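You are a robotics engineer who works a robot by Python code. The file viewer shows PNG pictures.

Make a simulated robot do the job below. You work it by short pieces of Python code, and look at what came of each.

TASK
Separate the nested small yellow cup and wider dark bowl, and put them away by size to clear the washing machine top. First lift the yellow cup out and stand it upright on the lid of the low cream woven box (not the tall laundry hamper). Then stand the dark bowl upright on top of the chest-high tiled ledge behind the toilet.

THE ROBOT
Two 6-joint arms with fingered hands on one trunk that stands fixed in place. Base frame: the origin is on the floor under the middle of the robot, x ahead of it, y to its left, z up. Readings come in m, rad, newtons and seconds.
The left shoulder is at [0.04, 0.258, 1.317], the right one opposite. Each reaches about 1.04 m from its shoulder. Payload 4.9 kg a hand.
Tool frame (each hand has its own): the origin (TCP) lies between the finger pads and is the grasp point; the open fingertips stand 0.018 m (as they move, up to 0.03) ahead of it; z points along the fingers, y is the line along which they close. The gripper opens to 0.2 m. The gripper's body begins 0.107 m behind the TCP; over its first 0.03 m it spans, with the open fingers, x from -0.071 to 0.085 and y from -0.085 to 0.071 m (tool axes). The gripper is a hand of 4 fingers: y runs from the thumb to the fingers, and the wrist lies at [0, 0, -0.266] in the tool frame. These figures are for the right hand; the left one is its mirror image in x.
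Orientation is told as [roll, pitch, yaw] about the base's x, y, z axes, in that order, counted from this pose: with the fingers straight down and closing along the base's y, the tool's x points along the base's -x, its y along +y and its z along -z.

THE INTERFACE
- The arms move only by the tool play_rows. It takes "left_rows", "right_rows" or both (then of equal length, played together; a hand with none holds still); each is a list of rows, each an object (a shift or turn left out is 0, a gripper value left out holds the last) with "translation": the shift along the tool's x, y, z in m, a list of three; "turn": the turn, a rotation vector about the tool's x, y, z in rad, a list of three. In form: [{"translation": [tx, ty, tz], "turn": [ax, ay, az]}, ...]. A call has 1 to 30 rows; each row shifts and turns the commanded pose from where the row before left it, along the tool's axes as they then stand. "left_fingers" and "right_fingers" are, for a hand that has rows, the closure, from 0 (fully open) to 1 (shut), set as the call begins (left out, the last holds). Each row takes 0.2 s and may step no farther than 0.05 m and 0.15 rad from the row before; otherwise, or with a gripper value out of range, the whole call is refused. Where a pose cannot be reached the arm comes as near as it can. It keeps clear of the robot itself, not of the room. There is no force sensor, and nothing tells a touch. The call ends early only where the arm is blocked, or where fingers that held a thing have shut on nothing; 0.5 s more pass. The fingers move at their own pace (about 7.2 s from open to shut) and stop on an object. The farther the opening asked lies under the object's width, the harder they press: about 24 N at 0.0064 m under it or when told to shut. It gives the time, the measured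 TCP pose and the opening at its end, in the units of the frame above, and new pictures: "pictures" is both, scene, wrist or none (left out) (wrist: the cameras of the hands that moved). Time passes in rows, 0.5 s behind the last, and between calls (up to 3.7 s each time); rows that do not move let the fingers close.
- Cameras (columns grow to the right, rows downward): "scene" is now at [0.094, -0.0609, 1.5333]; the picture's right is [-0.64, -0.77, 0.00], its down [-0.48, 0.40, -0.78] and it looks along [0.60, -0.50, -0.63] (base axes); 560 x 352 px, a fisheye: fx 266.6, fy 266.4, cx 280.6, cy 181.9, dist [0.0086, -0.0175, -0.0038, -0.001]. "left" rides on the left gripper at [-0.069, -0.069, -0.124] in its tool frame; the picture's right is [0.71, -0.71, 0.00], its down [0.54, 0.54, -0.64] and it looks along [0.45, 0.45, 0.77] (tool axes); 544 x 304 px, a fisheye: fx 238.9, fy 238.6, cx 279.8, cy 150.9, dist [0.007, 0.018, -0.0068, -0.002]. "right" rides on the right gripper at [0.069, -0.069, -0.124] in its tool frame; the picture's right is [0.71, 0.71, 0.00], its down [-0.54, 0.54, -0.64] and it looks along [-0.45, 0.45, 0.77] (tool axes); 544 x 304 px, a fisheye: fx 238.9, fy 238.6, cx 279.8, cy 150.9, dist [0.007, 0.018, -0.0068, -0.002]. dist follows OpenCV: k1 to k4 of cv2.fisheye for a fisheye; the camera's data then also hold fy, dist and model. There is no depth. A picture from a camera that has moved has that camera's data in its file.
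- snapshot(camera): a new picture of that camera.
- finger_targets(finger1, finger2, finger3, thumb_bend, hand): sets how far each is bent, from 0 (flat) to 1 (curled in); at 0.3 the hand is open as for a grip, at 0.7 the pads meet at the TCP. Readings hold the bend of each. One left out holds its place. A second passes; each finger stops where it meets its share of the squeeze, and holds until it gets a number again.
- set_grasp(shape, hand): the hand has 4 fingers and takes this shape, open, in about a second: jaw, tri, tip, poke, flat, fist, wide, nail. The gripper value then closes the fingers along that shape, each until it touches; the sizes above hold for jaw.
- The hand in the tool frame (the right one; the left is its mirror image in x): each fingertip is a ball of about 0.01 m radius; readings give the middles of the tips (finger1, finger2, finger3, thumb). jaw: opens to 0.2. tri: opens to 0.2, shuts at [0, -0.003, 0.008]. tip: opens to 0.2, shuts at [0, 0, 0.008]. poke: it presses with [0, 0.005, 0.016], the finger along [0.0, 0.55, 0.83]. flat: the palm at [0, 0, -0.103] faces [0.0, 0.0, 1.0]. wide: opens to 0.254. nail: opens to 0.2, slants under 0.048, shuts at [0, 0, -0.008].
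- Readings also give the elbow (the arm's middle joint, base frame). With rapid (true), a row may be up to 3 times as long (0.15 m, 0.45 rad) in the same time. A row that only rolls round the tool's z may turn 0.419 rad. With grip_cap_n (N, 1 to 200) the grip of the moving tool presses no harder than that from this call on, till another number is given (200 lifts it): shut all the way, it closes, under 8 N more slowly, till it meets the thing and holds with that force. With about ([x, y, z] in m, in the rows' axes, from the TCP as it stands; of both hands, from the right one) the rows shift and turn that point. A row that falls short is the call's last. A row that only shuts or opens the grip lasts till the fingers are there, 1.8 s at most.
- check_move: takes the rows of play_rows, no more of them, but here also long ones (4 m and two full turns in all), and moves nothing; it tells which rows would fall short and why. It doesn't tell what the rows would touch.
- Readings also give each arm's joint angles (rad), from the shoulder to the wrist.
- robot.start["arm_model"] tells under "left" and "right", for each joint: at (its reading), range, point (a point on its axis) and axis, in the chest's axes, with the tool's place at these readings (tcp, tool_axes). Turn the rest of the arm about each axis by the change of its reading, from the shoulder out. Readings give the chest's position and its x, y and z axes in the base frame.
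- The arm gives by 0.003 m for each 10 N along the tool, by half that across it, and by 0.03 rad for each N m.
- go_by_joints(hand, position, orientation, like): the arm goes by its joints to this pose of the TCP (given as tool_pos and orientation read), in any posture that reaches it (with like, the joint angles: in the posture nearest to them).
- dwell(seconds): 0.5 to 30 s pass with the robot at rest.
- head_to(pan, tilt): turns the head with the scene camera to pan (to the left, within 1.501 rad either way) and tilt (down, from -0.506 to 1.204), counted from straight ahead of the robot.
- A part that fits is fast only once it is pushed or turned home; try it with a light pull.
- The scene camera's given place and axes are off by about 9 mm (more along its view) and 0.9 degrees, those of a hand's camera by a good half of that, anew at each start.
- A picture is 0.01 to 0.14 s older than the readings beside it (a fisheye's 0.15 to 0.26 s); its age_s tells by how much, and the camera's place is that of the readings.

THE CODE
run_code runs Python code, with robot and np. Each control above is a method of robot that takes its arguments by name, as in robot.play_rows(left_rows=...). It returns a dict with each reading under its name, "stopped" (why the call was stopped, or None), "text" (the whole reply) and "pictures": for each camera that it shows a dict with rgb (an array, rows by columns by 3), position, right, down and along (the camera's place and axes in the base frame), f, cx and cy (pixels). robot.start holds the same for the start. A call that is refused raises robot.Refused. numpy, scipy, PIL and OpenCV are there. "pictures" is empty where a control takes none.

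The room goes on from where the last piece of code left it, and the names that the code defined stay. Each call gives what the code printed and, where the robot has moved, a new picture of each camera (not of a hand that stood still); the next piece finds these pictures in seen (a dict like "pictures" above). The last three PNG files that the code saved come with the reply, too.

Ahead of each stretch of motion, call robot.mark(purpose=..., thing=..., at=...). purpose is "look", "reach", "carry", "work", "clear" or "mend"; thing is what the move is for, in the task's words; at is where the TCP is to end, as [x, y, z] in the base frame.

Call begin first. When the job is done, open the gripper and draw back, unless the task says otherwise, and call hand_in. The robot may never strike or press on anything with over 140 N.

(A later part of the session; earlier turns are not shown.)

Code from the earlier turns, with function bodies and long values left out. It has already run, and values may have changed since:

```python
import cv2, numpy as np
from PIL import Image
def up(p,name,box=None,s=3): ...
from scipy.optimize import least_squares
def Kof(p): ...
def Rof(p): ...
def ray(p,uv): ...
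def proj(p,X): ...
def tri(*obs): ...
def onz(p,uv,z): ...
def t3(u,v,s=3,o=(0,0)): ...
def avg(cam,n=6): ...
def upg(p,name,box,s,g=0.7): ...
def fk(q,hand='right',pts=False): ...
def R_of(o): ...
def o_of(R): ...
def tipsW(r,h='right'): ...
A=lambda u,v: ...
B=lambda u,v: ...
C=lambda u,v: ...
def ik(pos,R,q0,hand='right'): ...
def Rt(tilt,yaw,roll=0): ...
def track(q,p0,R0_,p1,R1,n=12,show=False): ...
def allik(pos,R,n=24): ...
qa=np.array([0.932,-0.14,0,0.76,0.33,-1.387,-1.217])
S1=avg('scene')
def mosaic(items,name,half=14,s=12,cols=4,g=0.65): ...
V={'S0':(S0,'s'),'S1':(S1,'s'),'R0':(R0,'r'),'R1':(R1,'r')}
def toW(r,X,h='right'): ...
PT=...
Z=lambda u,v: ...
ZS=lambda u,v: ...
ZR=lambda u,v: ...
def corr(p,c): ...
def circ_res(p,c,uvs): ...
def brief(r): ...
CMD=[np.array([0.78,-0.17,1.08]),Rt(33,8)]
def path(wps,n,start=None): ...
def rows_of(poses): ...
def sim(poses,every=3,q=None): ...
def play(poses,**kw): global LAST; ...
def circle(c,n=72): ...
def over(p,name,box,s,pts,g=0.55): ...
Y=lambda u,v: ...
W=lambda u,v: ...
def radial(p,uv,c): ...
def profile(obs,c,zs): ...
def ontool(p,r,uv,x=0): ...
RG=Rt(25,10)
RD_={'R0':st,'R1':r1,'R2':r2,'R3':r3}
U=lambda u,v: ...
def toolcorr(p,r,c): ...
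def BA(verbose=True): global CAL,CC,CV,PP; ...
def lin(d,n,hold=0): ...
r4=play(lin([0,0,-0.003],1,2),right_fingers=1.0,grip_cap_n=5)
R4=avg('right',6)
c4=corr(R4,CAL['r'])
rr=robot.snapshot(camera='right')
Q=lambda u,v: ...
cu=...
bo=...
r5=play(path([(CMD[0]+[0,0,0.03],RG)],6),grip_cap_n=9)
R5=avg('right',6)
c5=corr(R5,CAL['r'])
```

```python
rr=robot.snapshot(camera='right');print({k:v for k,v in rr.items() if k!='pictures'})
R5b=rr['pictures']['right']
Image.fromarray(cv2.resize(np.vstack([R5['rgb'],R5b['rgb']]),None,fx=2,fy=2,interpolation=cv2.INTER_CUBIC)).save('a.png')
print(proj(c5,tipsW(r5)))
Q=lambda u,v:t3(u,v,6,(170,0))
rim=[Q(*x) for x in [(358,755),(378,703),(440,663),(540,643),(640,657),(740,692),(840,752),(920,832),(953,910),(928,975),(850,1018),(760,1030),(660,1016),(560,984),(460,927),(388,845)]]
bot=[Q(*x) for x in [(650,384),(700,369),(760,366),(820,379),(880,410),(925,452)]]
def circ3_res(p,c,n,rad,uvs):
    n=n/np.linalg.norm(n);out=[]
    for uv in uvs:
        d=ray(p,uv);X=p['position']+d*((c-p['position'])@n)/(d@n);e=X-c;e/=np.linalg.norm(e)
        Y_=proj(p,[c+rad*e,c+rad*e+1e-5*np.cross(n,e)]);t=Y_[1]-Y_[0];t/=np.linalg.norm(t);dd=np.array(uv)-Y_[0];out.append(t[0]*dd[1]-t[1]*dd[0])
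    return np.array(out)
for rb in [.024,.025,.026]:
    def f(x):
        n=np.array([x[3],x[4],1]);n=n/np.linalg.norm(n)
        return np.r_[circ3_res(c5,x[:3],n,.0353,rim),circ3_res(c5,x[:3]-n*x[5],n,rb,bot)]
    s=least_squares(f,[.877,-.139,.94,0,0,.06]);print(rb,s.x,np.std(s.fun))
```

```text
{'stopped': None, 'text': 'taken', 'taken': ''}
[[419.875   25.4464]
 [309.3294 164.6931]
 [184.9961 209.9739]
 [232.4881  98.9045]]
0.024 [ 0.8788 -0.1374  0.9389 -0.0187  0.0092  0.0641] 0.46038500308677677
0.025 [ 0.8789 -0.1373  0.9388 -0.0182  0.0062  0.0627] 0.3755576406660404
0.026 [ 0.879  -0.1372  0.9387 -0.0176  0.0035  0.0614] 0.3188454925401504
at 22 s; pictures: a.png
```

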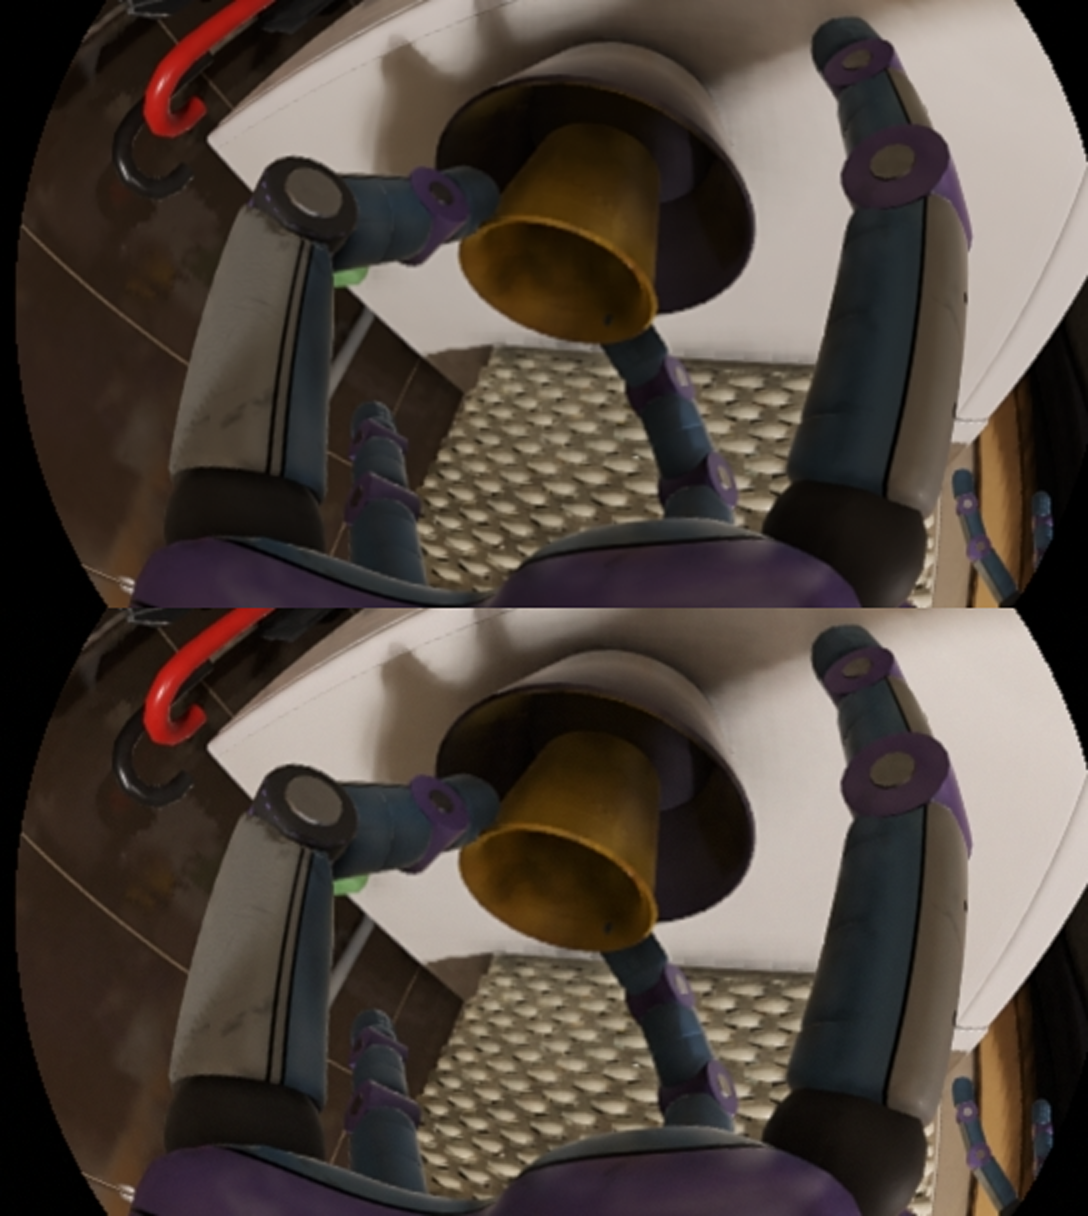

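```python
ps=path([([0.8755,-0.141,0.99],RG),([0.862,-0.122,1.11],Rt(26,16)),([0.848,-0.07,1.21],Rt(27,25))],12);sim(ps,3)
r6=play(ps)
R6=avg('right',6);S6=avg('scene',4);upg(R6,'a.png',(0,0,544,304),3,0.8)
```

```text
0 [ 0.8764 -0.1417  0.9529] [ 1.02 -0.14  0.    0.73  0.42 -1.58 -1.17] 0.0
3 [ 0.8729 -0.1388  1.0264] [ 1.07 -0.15  0.    0.84  0.52 -1.77 -1.12] 0.0
6 [ 0.8609 -0.1192  1.1177] [ 1.14 -0.17  0.    0.93  0.65 -1.99 -1.07] 0.0
9 [ 0.8511 -0.0838  1.1874] [ 1.25 -0.2   0.    0.91  0.76 -2.11 -1.06] 0.0
11 [ 0.848 -0.07   1.21 ] [ 1.29 -0.21  0.    0.89  0.79 -2.13 -1.06] 0.0
{'stopped': None, 'time': 25.2, 'right_tool_pos': [0.8482, -0.0709, 1.2088], 'right_orientation': [0.002, -0.471, 0.432], 'right_finger_gap': 0.058, 'right_bend': [0.26, 0.59, 0.19, 0.59], 'right_fingertips': [[0.117, -0.0002, 0.0059], [-0.0004, 0.0378, 0.0082], [-0.1234, -0.0008, 0.0031], [0.0004, -0.0383, 0.0087]], 'right_joint angles': [1.283, -0.213, 0.0, 0.897, 0.794, -2.143, -1.052]}
cmd [ 0.848 -0.07   1.21 ] [-0.     -0.4712  0.4363]
at 25 s; pictures: scene, right, a.png
```

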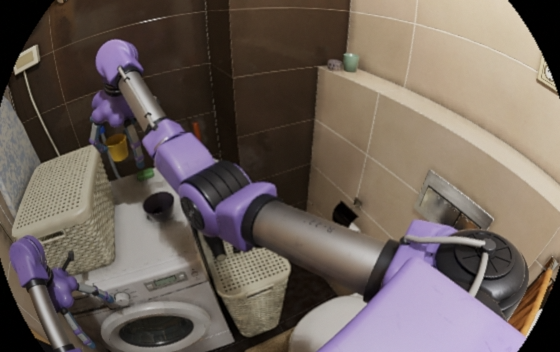

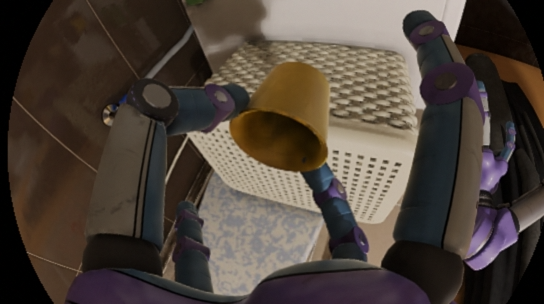

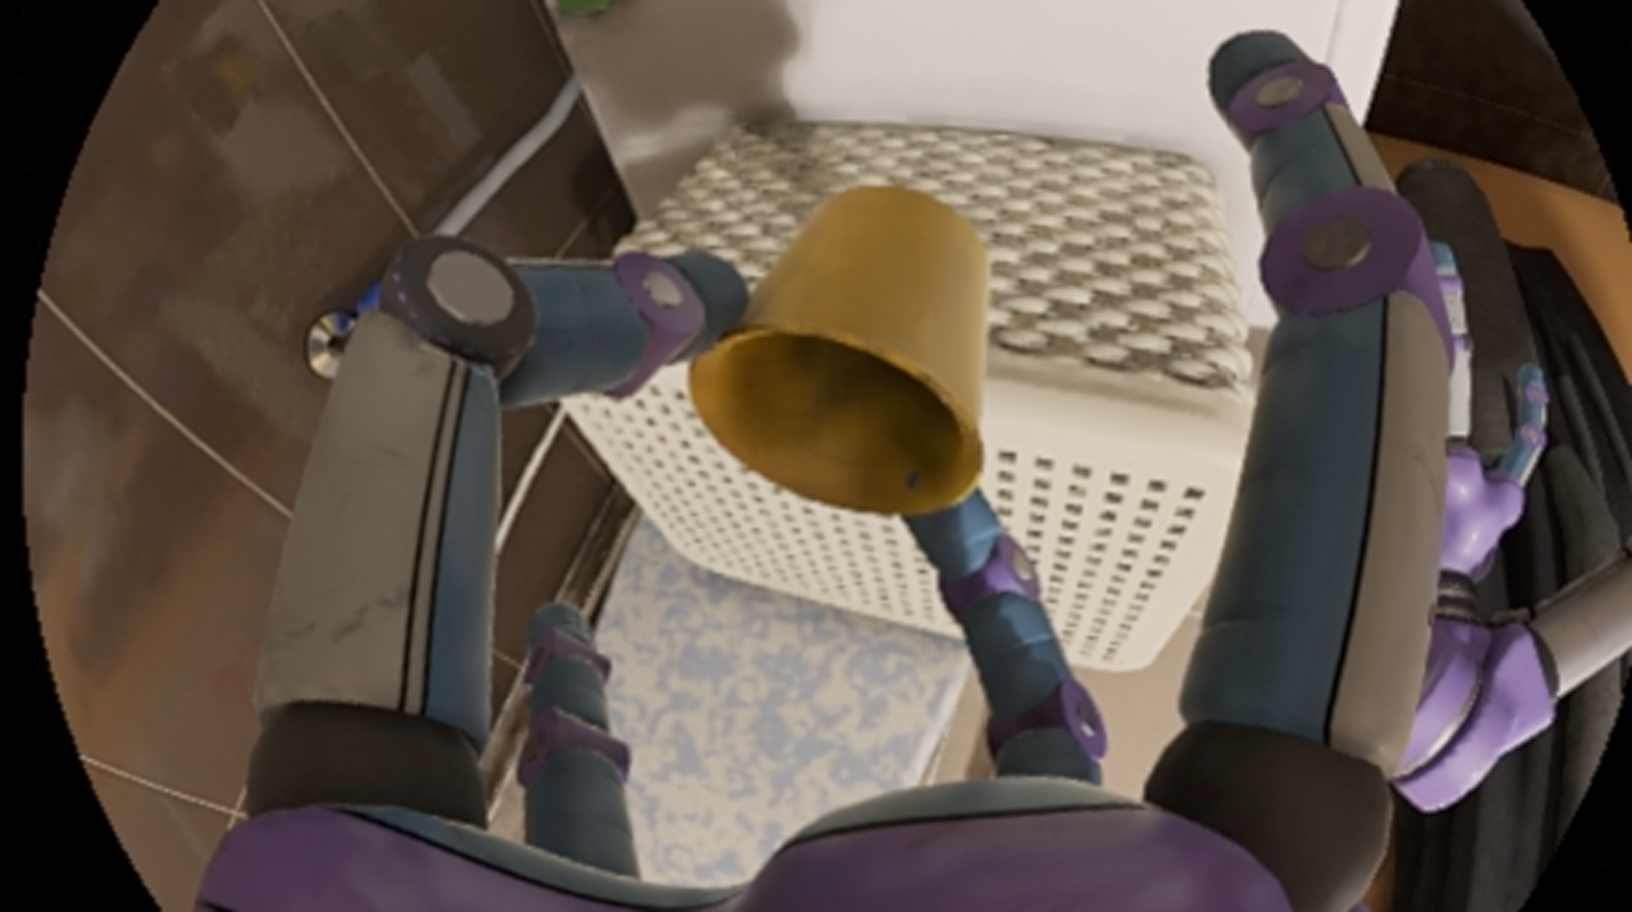

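```python
V['R6']=(R6,'r');RD_['R6']=r6
PT['holeFR'].append(('R6',t3(1194,494)))
PT['holeFL']=[('S0',A(107,647)),('R6',t3(1108,658))]
BA()
c6=CV['R6'];zl=PP['holeFR'][2]
for uv in [(1194,494),(1156,486),(1119,478),(1081,470),(1044,462),(1008,456),(1108,658),(1100,425),(1225,520)]: print(onz(c6,t3(*uv),zl))
uu=np.array([0.974,-0.225]);vv=np.array([0.225,0.974])
cupT=R_of(r5['right_orientation']).T@(np.array([[0.879,-0.1378,0.939],[0.880,-0.138,0.877]])-r5['right_tool_pos']).T
print(cupT.T)
for tl in [25,27,29,31]:
    for m in [0.03,0.035,0.04,0.045,0.05]:
        b=np.r_[PP['holeFR'][:2]+m*(uu+vv),zl];best=[]
        for yw in [44,48,52,56,60]:
            R_=Rt(tl,yw);q,e=ik(b-R_@cupT[:,1],R_,qa);best.append((round(e,4),yw,q.round(2).tolist()))
        print(tl,m,b,min(best))
```

```text
rms 0.7398306471877777 {'s': array([ 0.0004,  0.0045,  0.0012, -0.0013,  0.0036,  0.0001]), 'r': array([ 0.0017,  0.0008,  0.0014, -0.0023,  0.0022, -0.0063]), 'R0': array([-0.0003,  0.0002,  0.0001,  0.    , -0.0029,  0.0015]), 'R1': array([0.0002, 0.0005, 0.    , 0.0005, 0.0038, 0.0004]), 'R2': array([ 0.0005,  0.    ,  0.0007,  0.0004, -0.001 ,  0.0011]), 'R3': array([ 0.0004, -0.0012, -0.0011, -0.0021, -0.002 , -0.0002]), 'R6': array([ 0.0002, -0.0001, -0.0001, -0.0001, -0.0007, -0.0015])}
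wmBR [ 1.2108 -0.301   0.835 ] [0.0064 0.0018 0.0035] [[-0.2, 0.3], [-0.6, 0.0], [-0.7, 0.1], [0.4, -0.0]]
blue [ 1.3612 -0.0218  1.0748] [0.0081 0.0032 0.0028] [[-0.6, -0.4], [-0.3, 0.4], [0.1, -0.7]]
orange [ 1.1949 -0.4567  0.9997] [0.0066 0.0026 0.0029] [[0.9, -0.5], [-0.7, -0.2], [0.7, 0.3]]
ledgec [ 0.8847 -0.9285  1.2457] [0.0081 0.0069 0.0038] [[0.4, -0.2], [-0.6, 0.9]]
tile [ 0.5272 -0.8536  1.246 ] [0.0034 0.0053 0.0037] [[0.1, 0.1], [0.6, -0.2]]
holeFR [0.7757 0.1104 1.1071] [0.0014 0.0019 0.0016] [[0.1, -0.3], [0.5, -0.2], [-0.1, -0.1]]
seam [ 0.6475 -0.1636  0.8365] [0.0027 0.0017 0.0035] [[-0.1, 0.1], [-0.2, 0.0]]
dry [ 0.8357 -0.3828  0.6521] [0.0053 0.0022 0.0071] [[0.2, 0.1], [-0.1, 0.2]]
knob [ 1.3499 -0.0131  1.1177] [0.0135 0.0048 0.0027] [[-1.3, -0.9], [-0.1, -0.8]]
soap [ 1.1872 -0.1516  0.8486] [0.0089 0.0022 0.0055] [[-0.4, 0.3], [-0.8, -0.0], [-0.0, 0.0]]
holeFL [0.8324 0.3599 1.1073] [0.0025 0.0034 0.0023] [[-0.1, 0.1], [-0.2, -0.0]]
cup [ 0.8829 -0.1407  0.9079  0.036 ] [0.0015 0.0011 0.0015 0.0004] [('R1', 0.41), ('S0', 0.43), ('R0', 0.61), ('R2', 0.44), ('R3', 0.73)]
bowl [ 0.8821 -0.1417  0.9062  0.0622] [0.0013 0.001  0.0014 0.0005] [('R1', 0.44), ('S0', 0.44), ('R0', 0.65), ('R2', 0.42), ('R3', 0.51)]
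bowlin [ 0.8826 -0.142   0.9064  0.0587] [0.0014 0.001  0.0014 0.0007] [('R2', 0.4), ('R3', 0.83)]
[0.7756 0.1106 1.1071]
[0.7936 0.1061 1.1071]
[0.811  0.1016 1.1071]
[0.8286 0.0971 1.1071]
[0.8458 0.0925 1.1071]
[0.8628 0.0895 1.1071]
[0.8321 0.3601 1.1071]
[0.8163 0.0616 1.1071]
[0.7595 0.1321 1.1071]
[[-0.0024  0.0035  0.003 ]
 [ 0.023   0.0032  0.0596]]
25 0.03 [0.8117 0.1329 1.1071] (np.float64(0.0002), 56, [1.61, -0.39, 0.0, 0.17, 0.77, -1.69, -1.64])
25 0.035 [0.8177 0.1366 1.1071] (np.float64(0.0021), 52, [1.61, -0.4, 0.0, 0.17, 0.73, -1.66, -1.57])
25 0.04 [0.8237 0.1404 1.1071] (np.float64(0.0067), 48, [1.64, -0.4, 0.0, 0.12, 0.7, -1.6, -1.53])
25 0.045 [0.8297 0.1441 1.1071] (np.float64(0.0115), 48, [1.62, -0.4, 0.0, 0.13, 0.69, -1.59, -1.54])
25 0.05 [0.8357 0.1479 1.1071] (np.float64(0.0167), 48, [1.62, -0.4, 0.0, 0.14, 0.68, -1.58, -1.54])
27 0.03 [0.8117 0.1329 1.1071] (np.float64(0.0), 56, [1.43, -0.39, 0.0, 0.48, 0.79, -1.85, -1.55])
27 0.035 [0.8177 0.1366 1.1071] (np.float64(0.0002), 56, [1.68, -0.38, 0.0, 0.03, 0.77, -1.57, -1.72])
27 0.04 [0.8237 0.1404 1.1071] (np.float64(0.0), 52, [1.6, -0.39, 0.0, 0.17, 0.73, -1.62, -1.6])
27 0.045 [0.8297 0.1441 1.1071] (np.float64(0.0033), 48, [1.63, -0.4, 0.0, 0.12, 0.69, -1.56, -1.55])
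27 0.05 [0.8357 0.1479 1.1071] (np.float64(0.0083), 48, [1.62, -0.4, 0.0, 0.14, 0.68, -1.56, -1.55])
29 0.03 [0.8117 0.1329 1.1071] (np.float64(0.0), 56, [1.36, -0.39, 0.0, 0.6, 0.81, -1.89, -1.54])
29 0.035 [0.8177 0.1366 1.1071] (np.float64(0.0), 56, [1.41, -0.39, 0.0, 0.51, 0.79, -1.82, -1.57])
29 0.04 [0.8237 0.1404 1.1071] (np.float64(0.0), 52, [1.42, -0.4, 0.0, 0.48, 0.74, -1.78, -1.52])
29 0.045 [0.8297 0.1441 1.1071] (np.float64(0.0006), 52, [1.67, -0.39, 0.0, 0.03, 0.73, -1.5, -1.68])
29 0.05 [0.8357 0.1479 1.1071] (np.float64(0.0), 48, [1.62, -0.4, 0.0, 0.12, 0.68, -1.53, -1.57])
31 0.03 [0.8117 0.1329 1.1071] (np.float64(0.0), 56, [1.3, -0.39, 0.0, 0.7, 0.82, -1.91, -1.53])
31 0.035 [0.8177 0.1366 1.1071] (np.float64(0.0), 56, [1.34, -0.39, 0.0, 0.63, 0.81, -1.86, -1.56])
31 0.04 [0.8237 0.1404 1.1071] (np.float64(0.0), 52, [1.35, -0.4, 0.0, 0.61, 0.75, -1.82, -1.51])
31 0.045 [0.8297 0.1441 1.1071] (np.float64(0.0), 52, [1.4, -0.4, 0.0, 0.52, 0.74, -1.76, -1.54])
31 0.05 [0.8357 0.1479 1.1071] (np.float64(0.0005), 56, [1.59, -0.37, 0.0, 0.17, 0.77, -1.56, -1.73])
at 25 s; pictures: none, as the robot has not moved
```

```python
RP=Rt(29,52);base=np.array([0.8237,0.1395,1.1075]);tp=base-RP@cupT[:,1];print(tp,'finger1',tp+RP@[.117,0,.006])
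ps=path([([0.826,0.08,1.205],Rt(28.5,45)),(tp+[0,0,0.018],RP)],11);sim(ps,2)
print(robot.check_move(right_rows=rows_of(ps))['text'][:300])
robot.mark(purpose='carry',thing='small yellow cup',at=tp.tolist())
r7=play(ps)
R7=avg('right',6);S7=avg('scene',4);upg(R7,'a.png',(180,0,480,250),5,0.9);upg(S7,'b.png',(20,110,150,240),9,0.9)
```

```text
[0.8208 0.1306 1.1708] finger1 [0.7596 0.0523 1.1088]
0 [ 0.8467 -0.0617  1.2106] [ 1.29 -0.22  0.    0.88  0.79 -2.13 -1.07] 0.0
2 [ 0.8412 -0.0278  1.2125] [ 1.3  -0.26  0.    0.85  0.79 -2.11 -1.12] 0.0
4 [0.834  0.0196 1.2129] [ 1.33 -0.31  0.    0.79  0.79 -2.06 -1.2 ] 0.0
6 [0.8273 0.0689 1.2074] [ 1.37 -0.35  0.    0.69  0.78 -1.98 -1.31] 0.0
8 [0.8229 0.1092 1.1963] [ 1.42 -0.38  0.    0.56  0.77 -1.87 -1.43] 0.0
10 [0.8208 0.1306 1.1888] [ 1.47 -0.4   0.    0.45  0.76 -1.79 -1.51] 0.0
every row is in reach
right fingertips at the last pose, as now bent (base frame): [[0.76, 0.053, 1.127], [0.793, 0.157, 1.182], [0.888, 0.217, 1.246], [0.853, 0.11, 1.182]]
{'stopped': None, 'time': 27.8, 'right_tool_pos': [0.8191, 0.1293, 1.1889], 'right_orientation': [0.002, -0.505, 0.901], 'right_finger_gap': 0.058, 'right_bend': [0.26, 0.59, 0.19, 0.59], 'right_fingertips': [[0.117, -0.0002, 0.0059], [-0.0012, 0.0386, 0.0079], [-0.124, 0.0004, 0.0036], [0.0004, -0.0383, 0.0087]], 'right_joint angles': [1.445, -0.4, 0.0, 0.494, 0.764, -1.819, -1.487]}
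cmd [0.8208 0.1306 1.1888] [ 0.     -0.5061  0.9076]
at 28 s; pictures: scene, right, a.png, b.png
```

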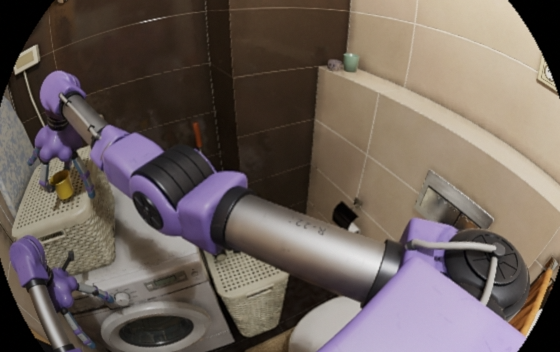

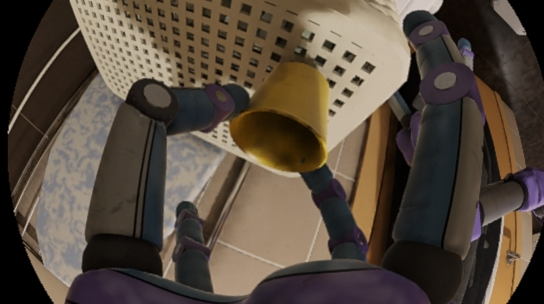

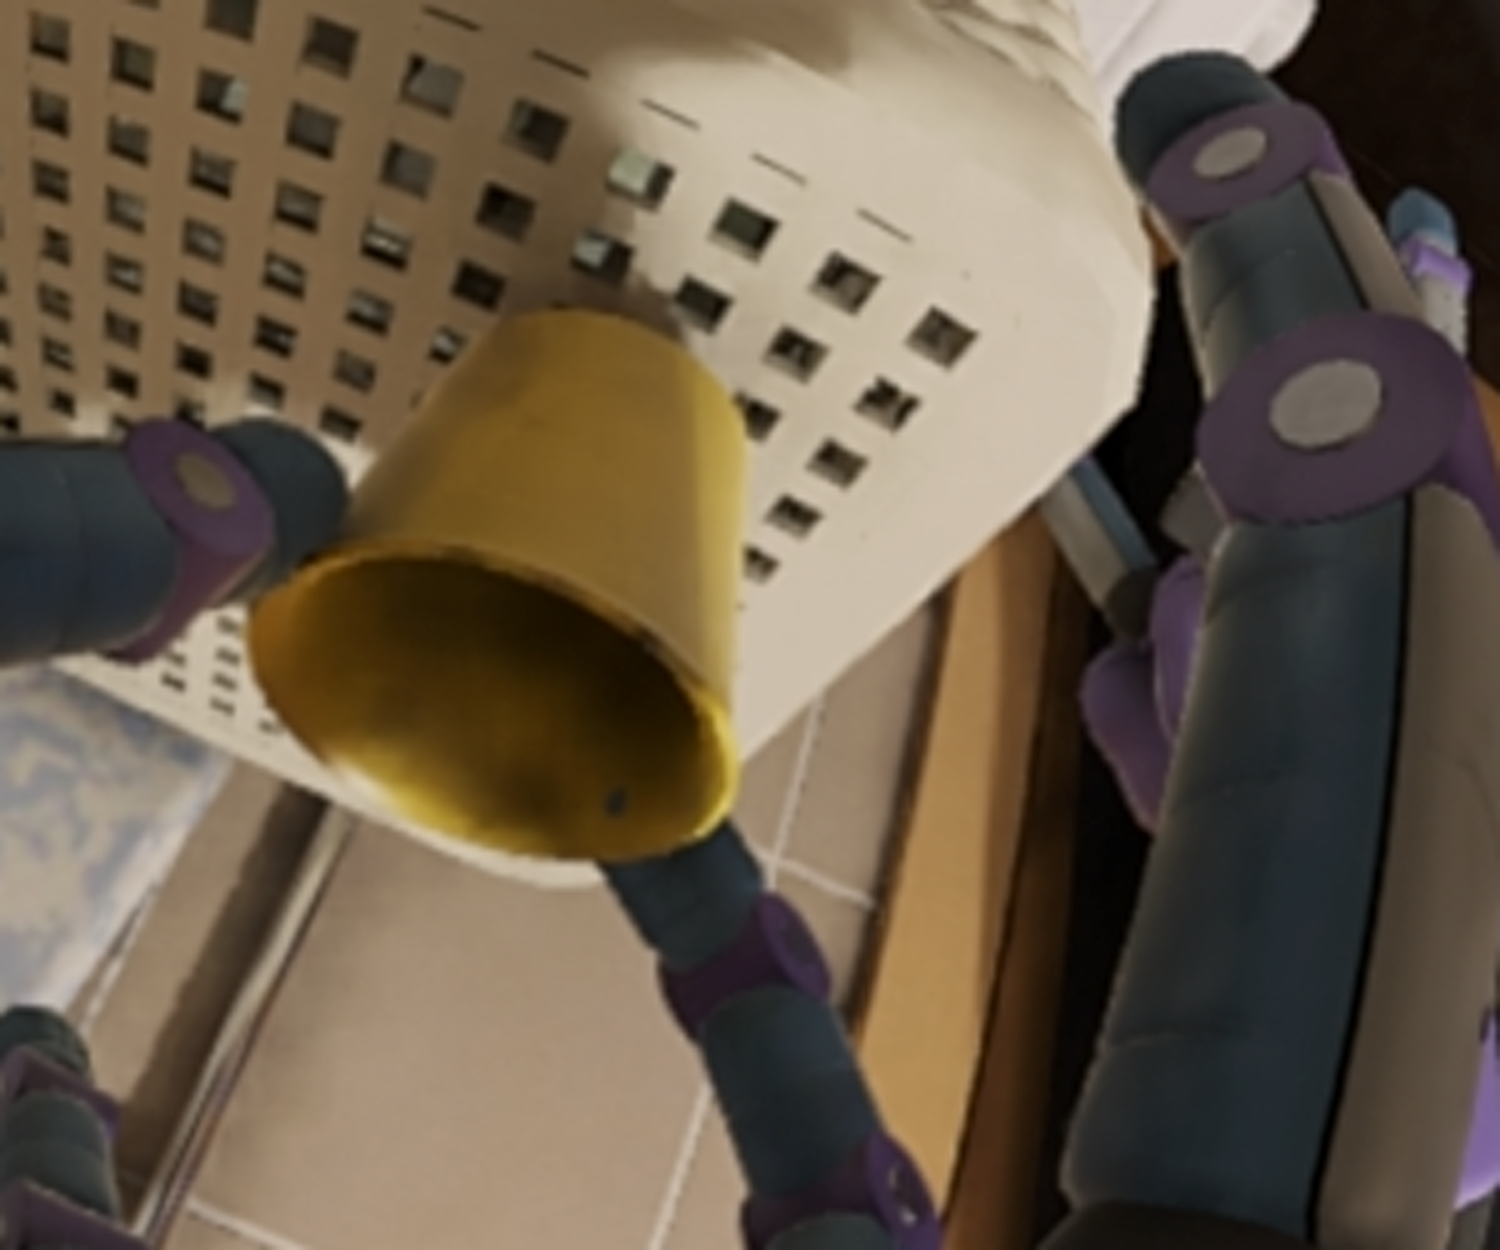

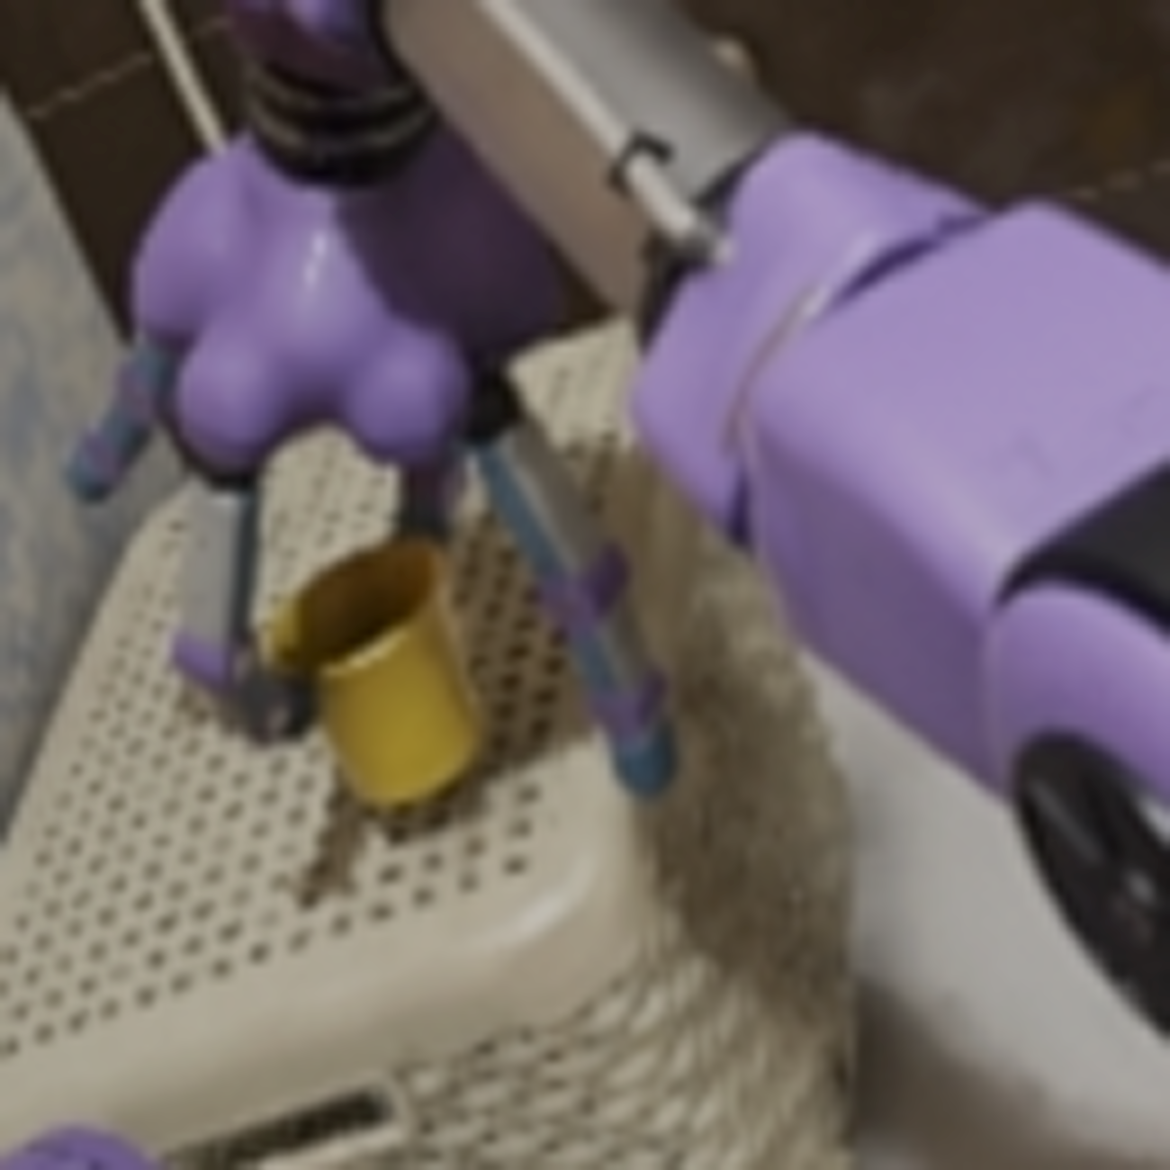

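```python
E=lambda u,v:t3(u,v,5,(180,0))
calr=np.array([0.0018,0.001,0.0004,-0.003,0.0047,-0.0094])
for cal in (calr,CAL['r']):
    c6=corr(R6,cal);c7=corr(R7,cal)
    for a,b in zip([(1194,494),(1156,486),(1119,478),(1081,470),(1044,462),(1008,456)],[(944,338),(848,282),(746,229),(641,178),(537,129),(432,84)]):
        print(*tri((c6,t3(*a)),(c7,E(*b))))
for uv in [(1138,405),(1152,290),(1120,180),(1040,90),(930,15),(900,625)]: print('edge',onz(c7,E(*uv),1.095))
print(tipsW(r7)[0])
rim7=[E(*x) for x in [(247,632),(265,585),(330,548),(410,538),(490,550),(570,580),(650,630),(715,697),(741,765),(720,820),(660,855),(580,863),(500,852),(410,820),(330,768),(272,705)]]
bot7=[E(*x) for x in [(500,319),(550,308),(600,311),(660,333),(705,367),(735,405)]]
for rb in [.025,.026,.027]:
    def f(x):
        n=np.array([x[3],x[4],1]);n=n/np.linalg.norm(n)
        return np.r_[circ3_res(c7,x[:3],n,.0351,rim7),circ3_res(c7,x[:3]-n*x[5],n,rb,bot7)]
    s=least_squares(f,[.82,.13,1.187,0,0,.06]);print(rb,s.x,np.std(s.fun),s.x[2]-s.x[5])
```

```text
[0.773  0.1109 1.1071] [0.0006, 0.0006]
[0.7907 0.1069 1.1069] [0.001, 0.001]
[0.8083 0.1042 1.1056] [0.0011, 0.0011]
[0.8264 0.1015 1.1044] [0.0013, 0.0013]
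[0.8442 0.0982 1.1034] [0.0013, 0.0013]
[0.8614 0.0938 1.1042] [0.001, 0.001]
[0.774  0.1112 1.1073] [0.0011, 0.0011]
[0.7916 0.1072 1.107 ] [0.0015, 0.0015]
[0.8092 0.1047 1.1055] [0.0016, 0.0016]
[0.8273 0.1021 1.1041] [0.0018, 0.0018]
[0.8451 0.0989 1.1028] [0.0018, 0.0018]
[0.8624 0.0946 1.1035] [0.0015, 0.0015]
edge [0.7354 0.1189 1.095 ]
edge [0.7436 0.0962 1.095 ]
edge [0.7563 0.08   1.095 ]
edge [0.7725 0.0708 1.095 ]
edge [0.7906 0.0653 1.095 ]
edge [0.7531 0.1989 1.095 ]
[0.7575 0.0511 1.1271]
0.025 [ 0.8188  0.1356  1.1865 -0.0472 -0.0674  0.0617] 0.4010182181281988 1.1248035872997324
0.026 [ 0.8189  0.1358  1.1864 -0.0462 -0.0692  0.0603] 0.35121937732350733 1.1260841223797002
0.027 [ 0.8189  0.1359  1.1863 -0.0452 -0.0707  0.0589] 0.33565760157258623 1.1274127771495603
at 28 s; pictures: none, as the robot has not moved
```

```python
r8=play(path([(CMD[0]+[0,0,-0.0205],RP)],6))
R8=avg('right',6);S8=avg('scene',4);upg(R8,'a.png',(180,0,480,250),5,0.9);upg(S8,'b.png',(20,110,150,240),9,0.9)
```

```text
{'stopped': None, 'time': 29.3, 'right_tool_pos': [0.8195, 0.1296, 1.1685], 'right_orientation': [0.002, -0.505, 0.902], 'right_finger_gap': 0.058, 'right_bend': [0.26, 0.59, 0.19, 0.59], 'right_fingertips': [[0.117, -0.0002, 0.0059], [-0.0012, 0.0386, 0.0079], [-0.124, 0.0004, 0.0036], [0.0004, -0.0383, 0.0087]], 'right_joint angles': [1.398, -0.401, 0.0, 0.525, 0.742, -1.805, -1.501]}
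cmd [0.8208 0.1306 1.1683] [-0.     -0.5061  0.9076]
at 29 s; pictures: scene, right, a.png, b.png
```

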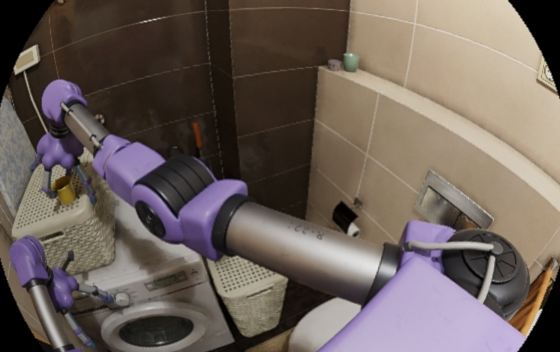

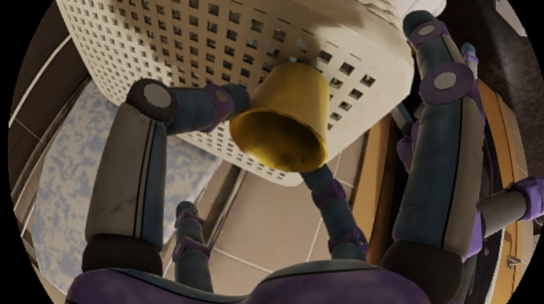

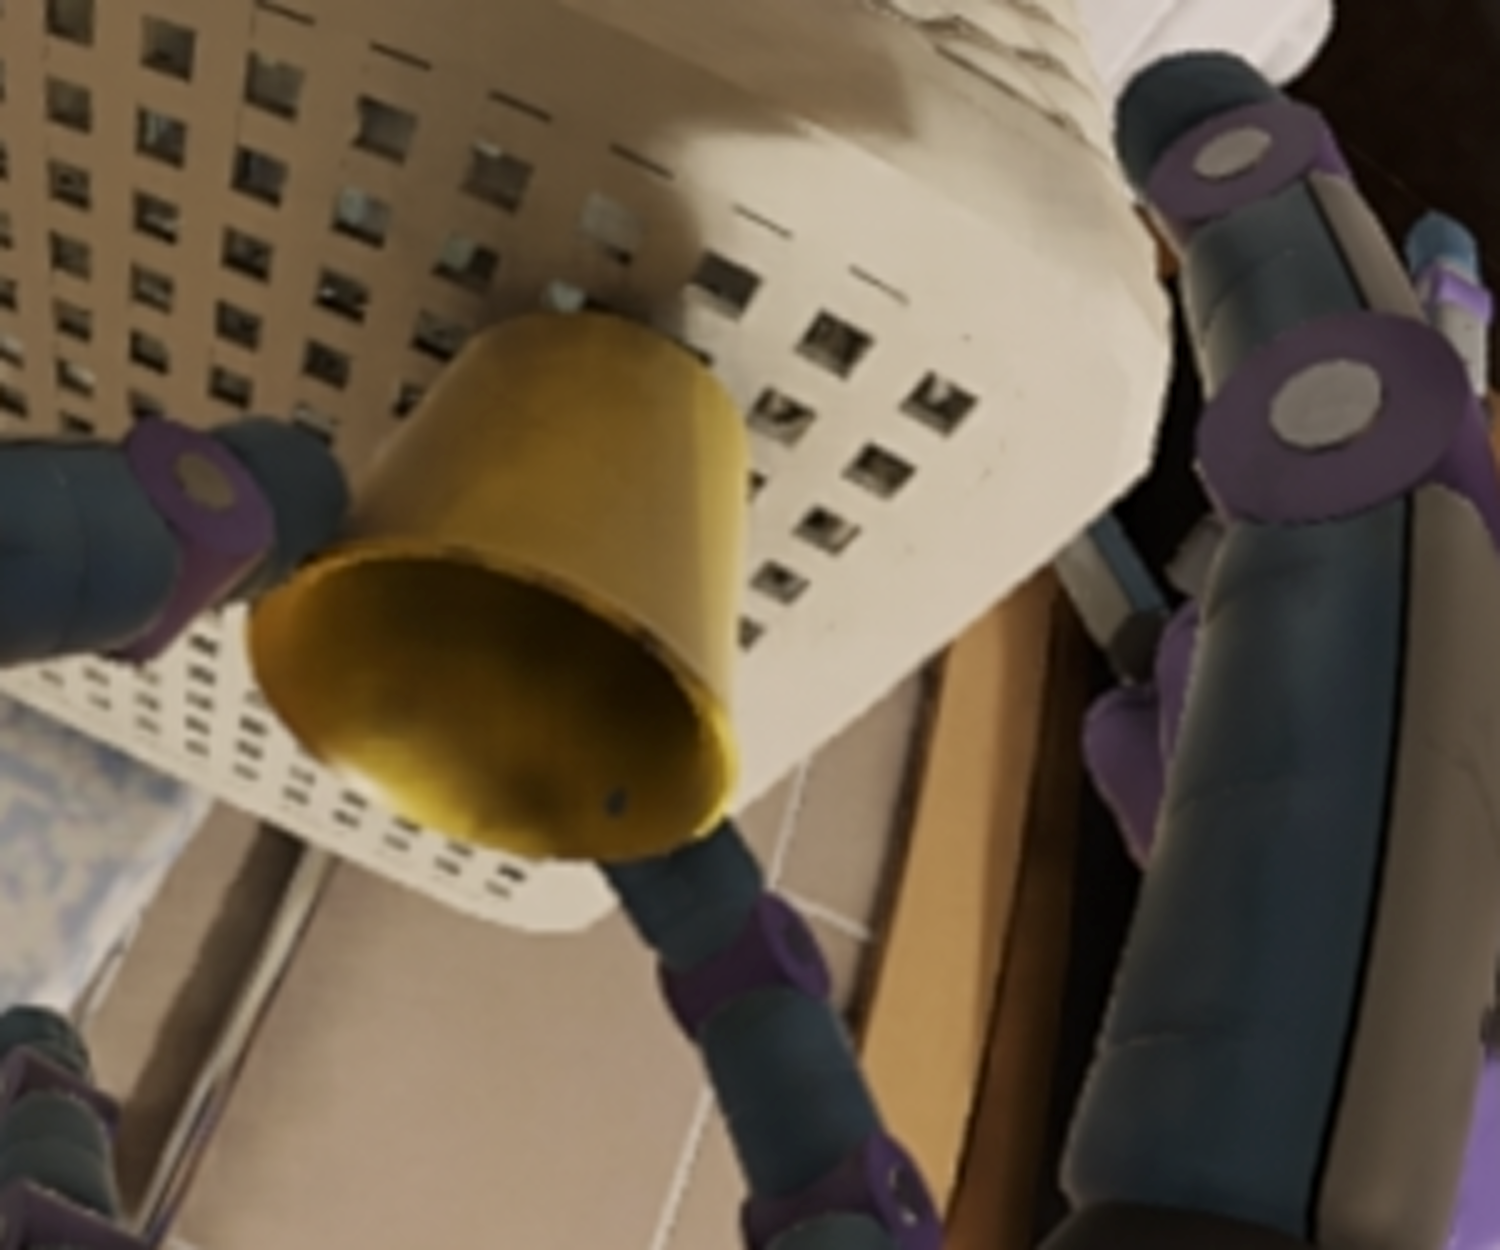

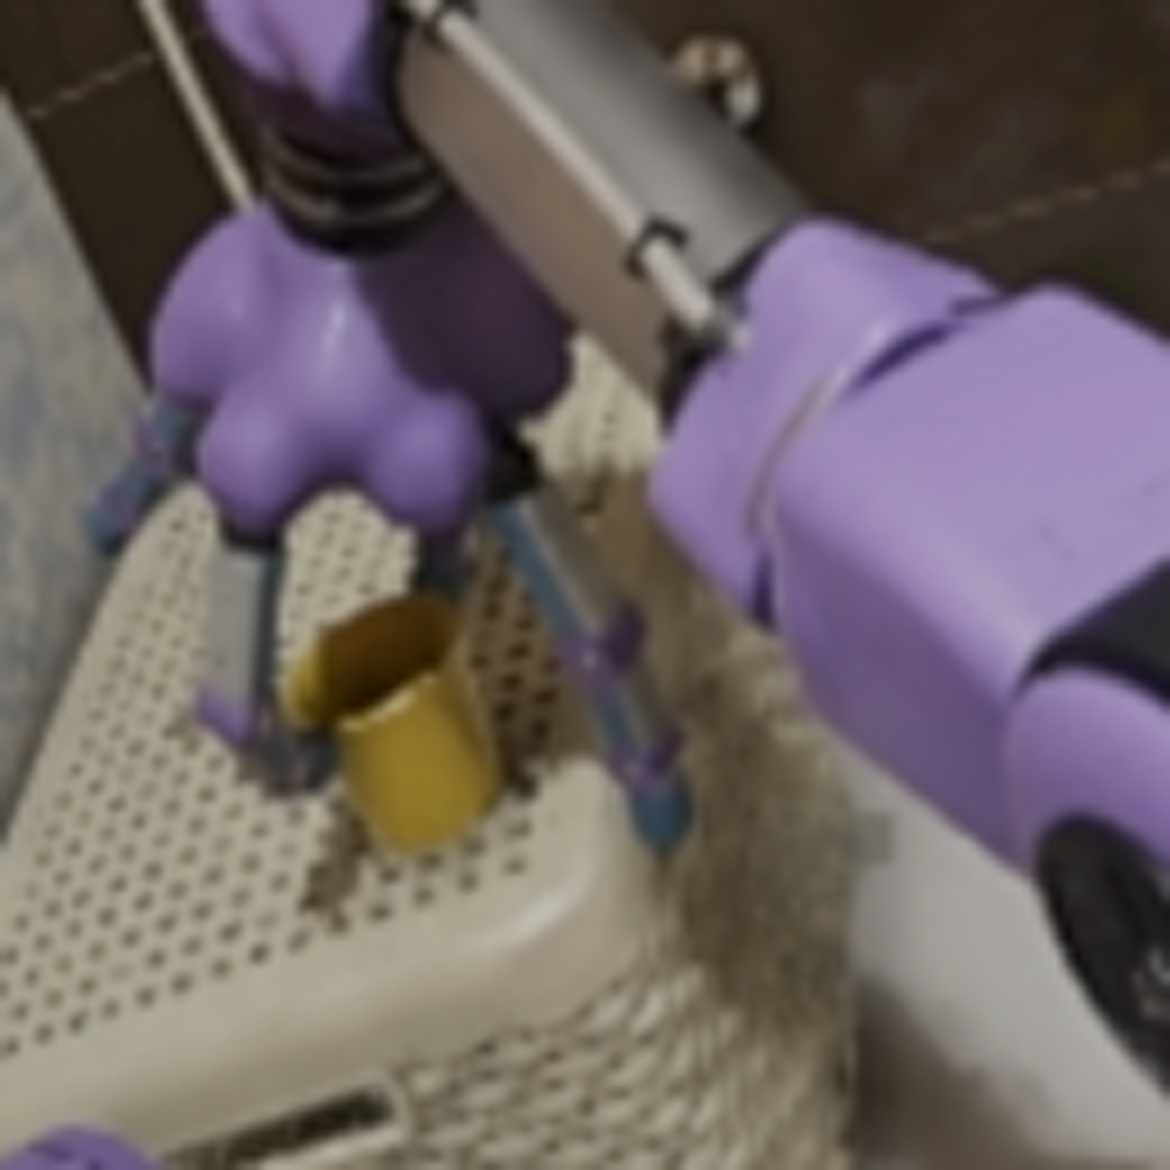

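```python
robot.mark(purpose='clear',thing='small yellow cup',at=CMD[0].tolist())
play(lin([0,0,-0.001],1,1),right_fingers=0.62)
r9=LAST=robot.set_grasp(shape='jaw',hand='right');brief(r9)
R9=avg('right',6);upg(R9,'a.png',(180,0,480,250),5,0.9)
```

```text
{'stopped': None, 'time': 30.2, 'right_tool_pos': [0.8202, 0.1301, 1.1674], 'right_orientation': [0.002, -0.504, 0.903], 'right_finger_gap': 0.0772, 'right_bend': [0.15, 0.55, 0.11, 0.55], 'right_fingertips': [[0.1321, 0.0002, -0.0034], [-0.0006, 0.0483, 0.008], [-0.1353, -0.0001, -0.0048], [0.0, -0.0481, 0.008]], 'right_joint angles': [1.401, -0.403, 0.0, 0.513, 0.738, -1.794, -1.506]}
cmd [0.8208 0.1306 1.1673] [-0.     -0.5061  0.9076]
{'stopped': None, 'time': 31.1, 'right_tool_pos': [0.8202, 0.1301, 1.1673], 'right_orientation': [0.001, -0.506, 0.901], 'right_finger_gap': 0.1904, 'right_bend': [0.29, 0.3, 0.28, 0.32], 'right_fingertips': [[0.1107, 0.0, 0.0082], [-0.0008, 0.1083, 0.009], [-0.1128, 0.0002, 0.0065], [0.0003, -0.1077, 0.009]], 'right_joint angles': [1.401, -0.403, 0.0, 0.515, 0.738, -1.794, -1.506]}
at 31 s; pictures: scene, right, a.png
```

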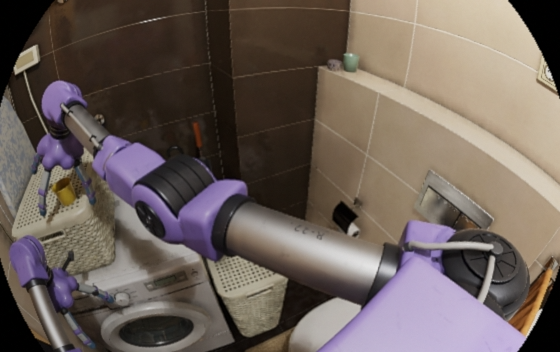

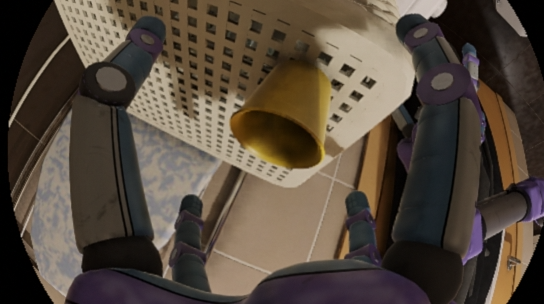

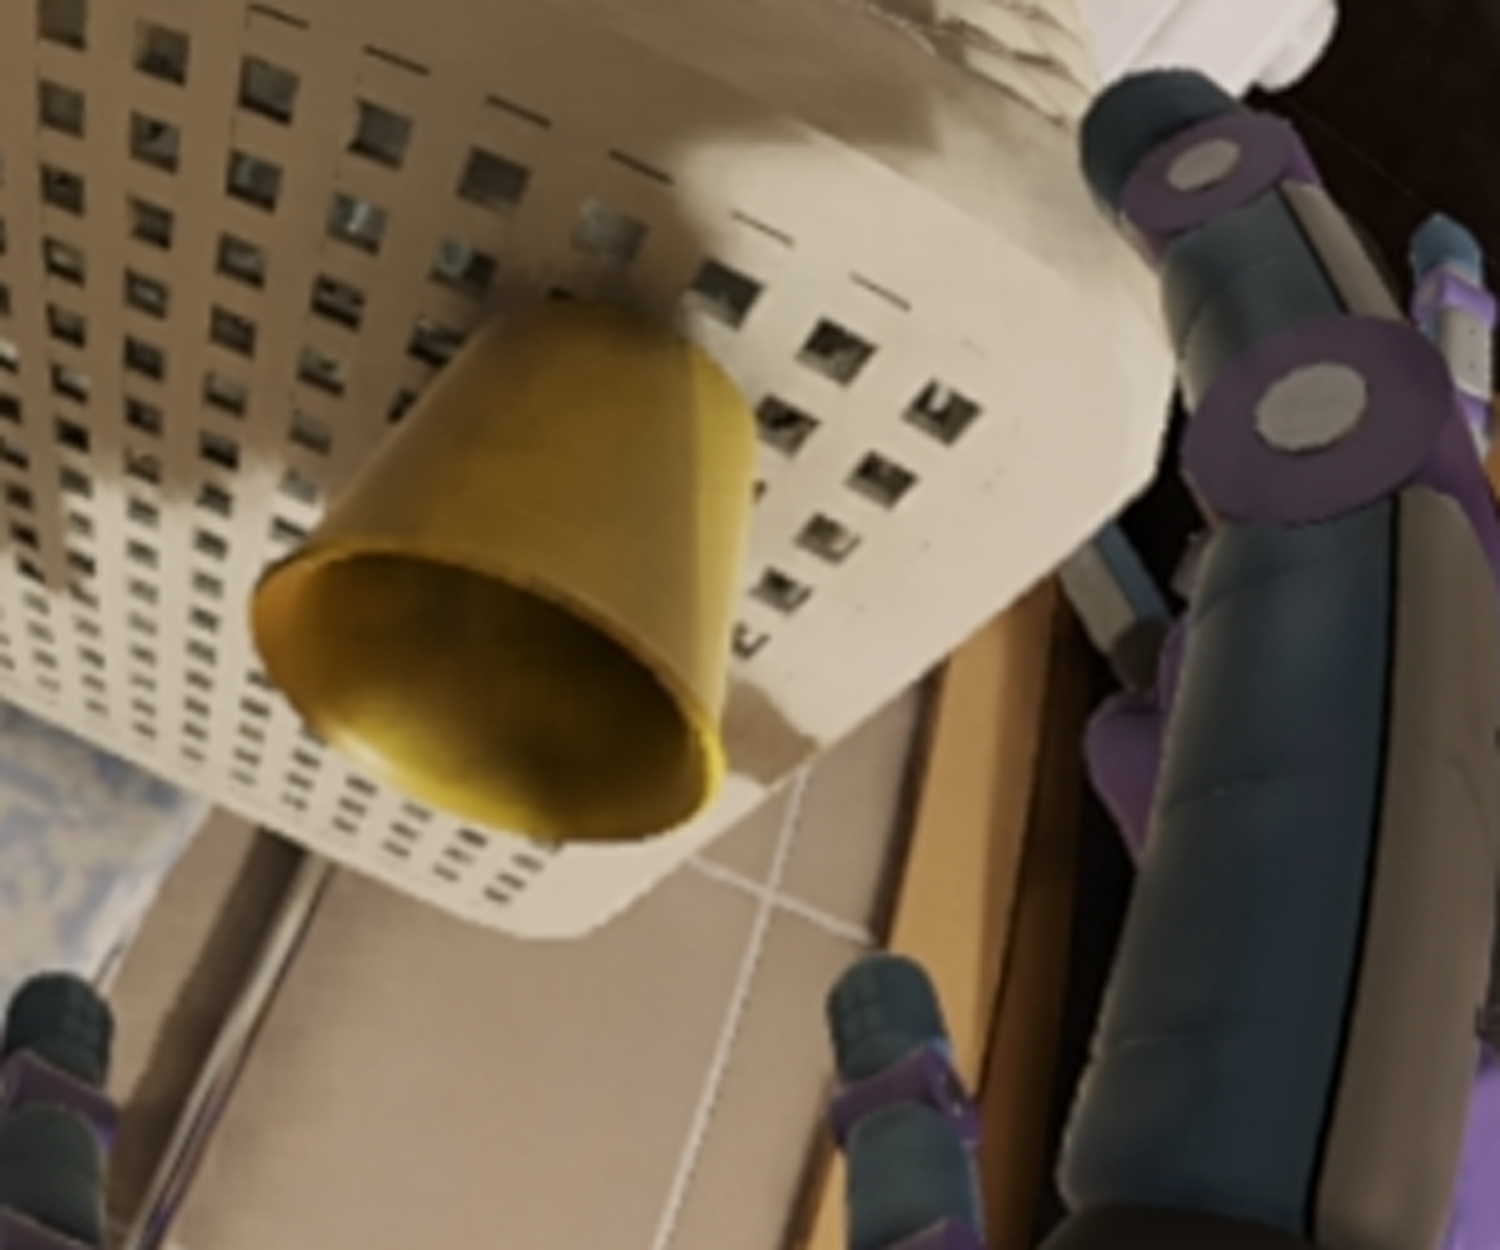

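```python
import time
V['R7']=(R7,'r');RD_['R7']=r7;V['R9']=(R9,'r');RD_['R9']=r9
PT['holeFR']+= [('R7',E(944,338)),('R9',E(944,411))];PT['holeFL'].append(('R9',E(498,894)))
PT['hole6']=[('R6',t3(1008,457)),('R7',E(432,84)),('R9',E(379,135))]
_ls=least_squares
def least_squares(f,x0,**k):
    if k.get('max_nfev')==15: k=dict(method='lm',x_scale=.01)
    return _ls(f,x0,**k)
t0=time.time();BA();print(time.time()-t0)
upg(S1,'a.png',(300,40,560,240),6,1.3)
```

```text
rms 0.5692830813698233 {'s': array([-0.001 ,  0.004 ,  0.0025, -0.0014,  0.0064, -0.0007]), 'r': array([ 0.0017,  0.001 , -0.    , -0.0032,  0.0054, -0.0101]), 'R0': array([ 0.    ,  0.0001, -0.    ,  0.    ,  0.0009,  0.0005]), 'R1': array([ 0.    ,  0.0004, -0.0002,  0.0018,  0.0025,  0.0007]), 'R2': array([ 0.0001,  0.0004,  0.0009,  0.0007, -0.0023,  0.    ]), 'R3': array([-0.    , -0.0007, -0.0006, -0.0016, -0.0034, -0.    ]), 'R6': array([-0.0003,  0.0001, -0.0001, -0.0008,  0.0014,  0.0015]), 'R7': array([ 0.    , -0.0006, -0.    , -0.0018, -0.0006,  0.0007]), 'R9': array([ 0.0003,  0.0005,  0.0002,  0.0024, -0.0005, -0.0001])}
wmBR [ 1.1921 -0.2978  0.8456] [0.0055 0.0015 0.003 ] [[-0.6, 0.4], [0.1, 0.0], [-0.3, -0.2], [0.0, -0.0]]
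blue [ 1.3332 -0.0274  1.081 ] [0.0063 0.0027 0.0022] [[-0.1, -0.2], [0.1, -0.2], [0.0, -0.1]]
orange [ 1.1805 -0.451   1.0057] [0.005  0.002  0.0023] [[0.4, -0.4], [0.1, -0.2], [0.2, 0.1]]
ledgec [ 0.8781 -0.9212  1.2463] [0.0073 0.0061 0.0034] [[0.1, 0.2], [-0.0, 0.1]]
tile [ 0.5287 -0.8554  1.2462] [0.0031 0.0048 0.0034] [[-0.1, -0.1], [-0.0, -0.1]]
holeFR [0.7723 0.1091 1.108 ] [0.0006 0.0012 0.0013] [[-0.3, -0.0], [-0.1, -0.1], [0.0, 0.2], [0.4, -0.1], [-0.4, -0.0]]
seam [ 0.6404 -0.1648  0.845 ] [0.0025 0.0016 0.0032] [[0.1, 0.0], [0.1, 0.2]]
dry [ 0.8276 -0.3816  0.6605] [0.005  0.002  0.0067] [[0.2, 0.1], [0.0, 0.2]]
knob [ 1.3118 -0.0219  1.1222] [0.0073 0.0028 0.0019] [[0.1, -0.2], [0.1, -0.0]]
soap [ 1.1613 -0.1546  0.8641] [0.0071 0.002  0.0045] [[0.1, -0.1], [-0.3, -0.2], [0.1, 0.2]]
holeFL [0.8264 0.3527 1.1089] [0.0013 0.0028 0.0016] [[0.2, 0.1], [-0.0, -0.2], [-0.1, 0.2]]
hole6 [0.8601 0.0913 1.1065] [0.0011 0.0017 0.002 ] [[0.3, -0.0], [-0.4, -0.2], [0.2, 0.1]]
cup [ 0.8797 -0.1419  0.9106  0.0355] [0.0013 0.001  0.0013 0.0003] [('R1', 0.49), ('S0', 0.44), ('R0', 0.36), ('R2', 0.44), ('R3', 0.73)]
bowl [ 0.8792 -0.1427  0.9087  0.0615] [0.0012 0.0009 0.0012 0.0005] [('R1', 0.38), ('S0', 0.28), ('R0', 0.28), ('R2', 0.39), ('R3', 0.44)]
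bowlin [ 0.8797 -0.143   0.9089  0.0582] [0.0012 0.0009 0.0012 0.0006] [('R2', 0.4), ('R3', 0.76)]
12.902062177658081
at 31 s; pictures: a.png
```

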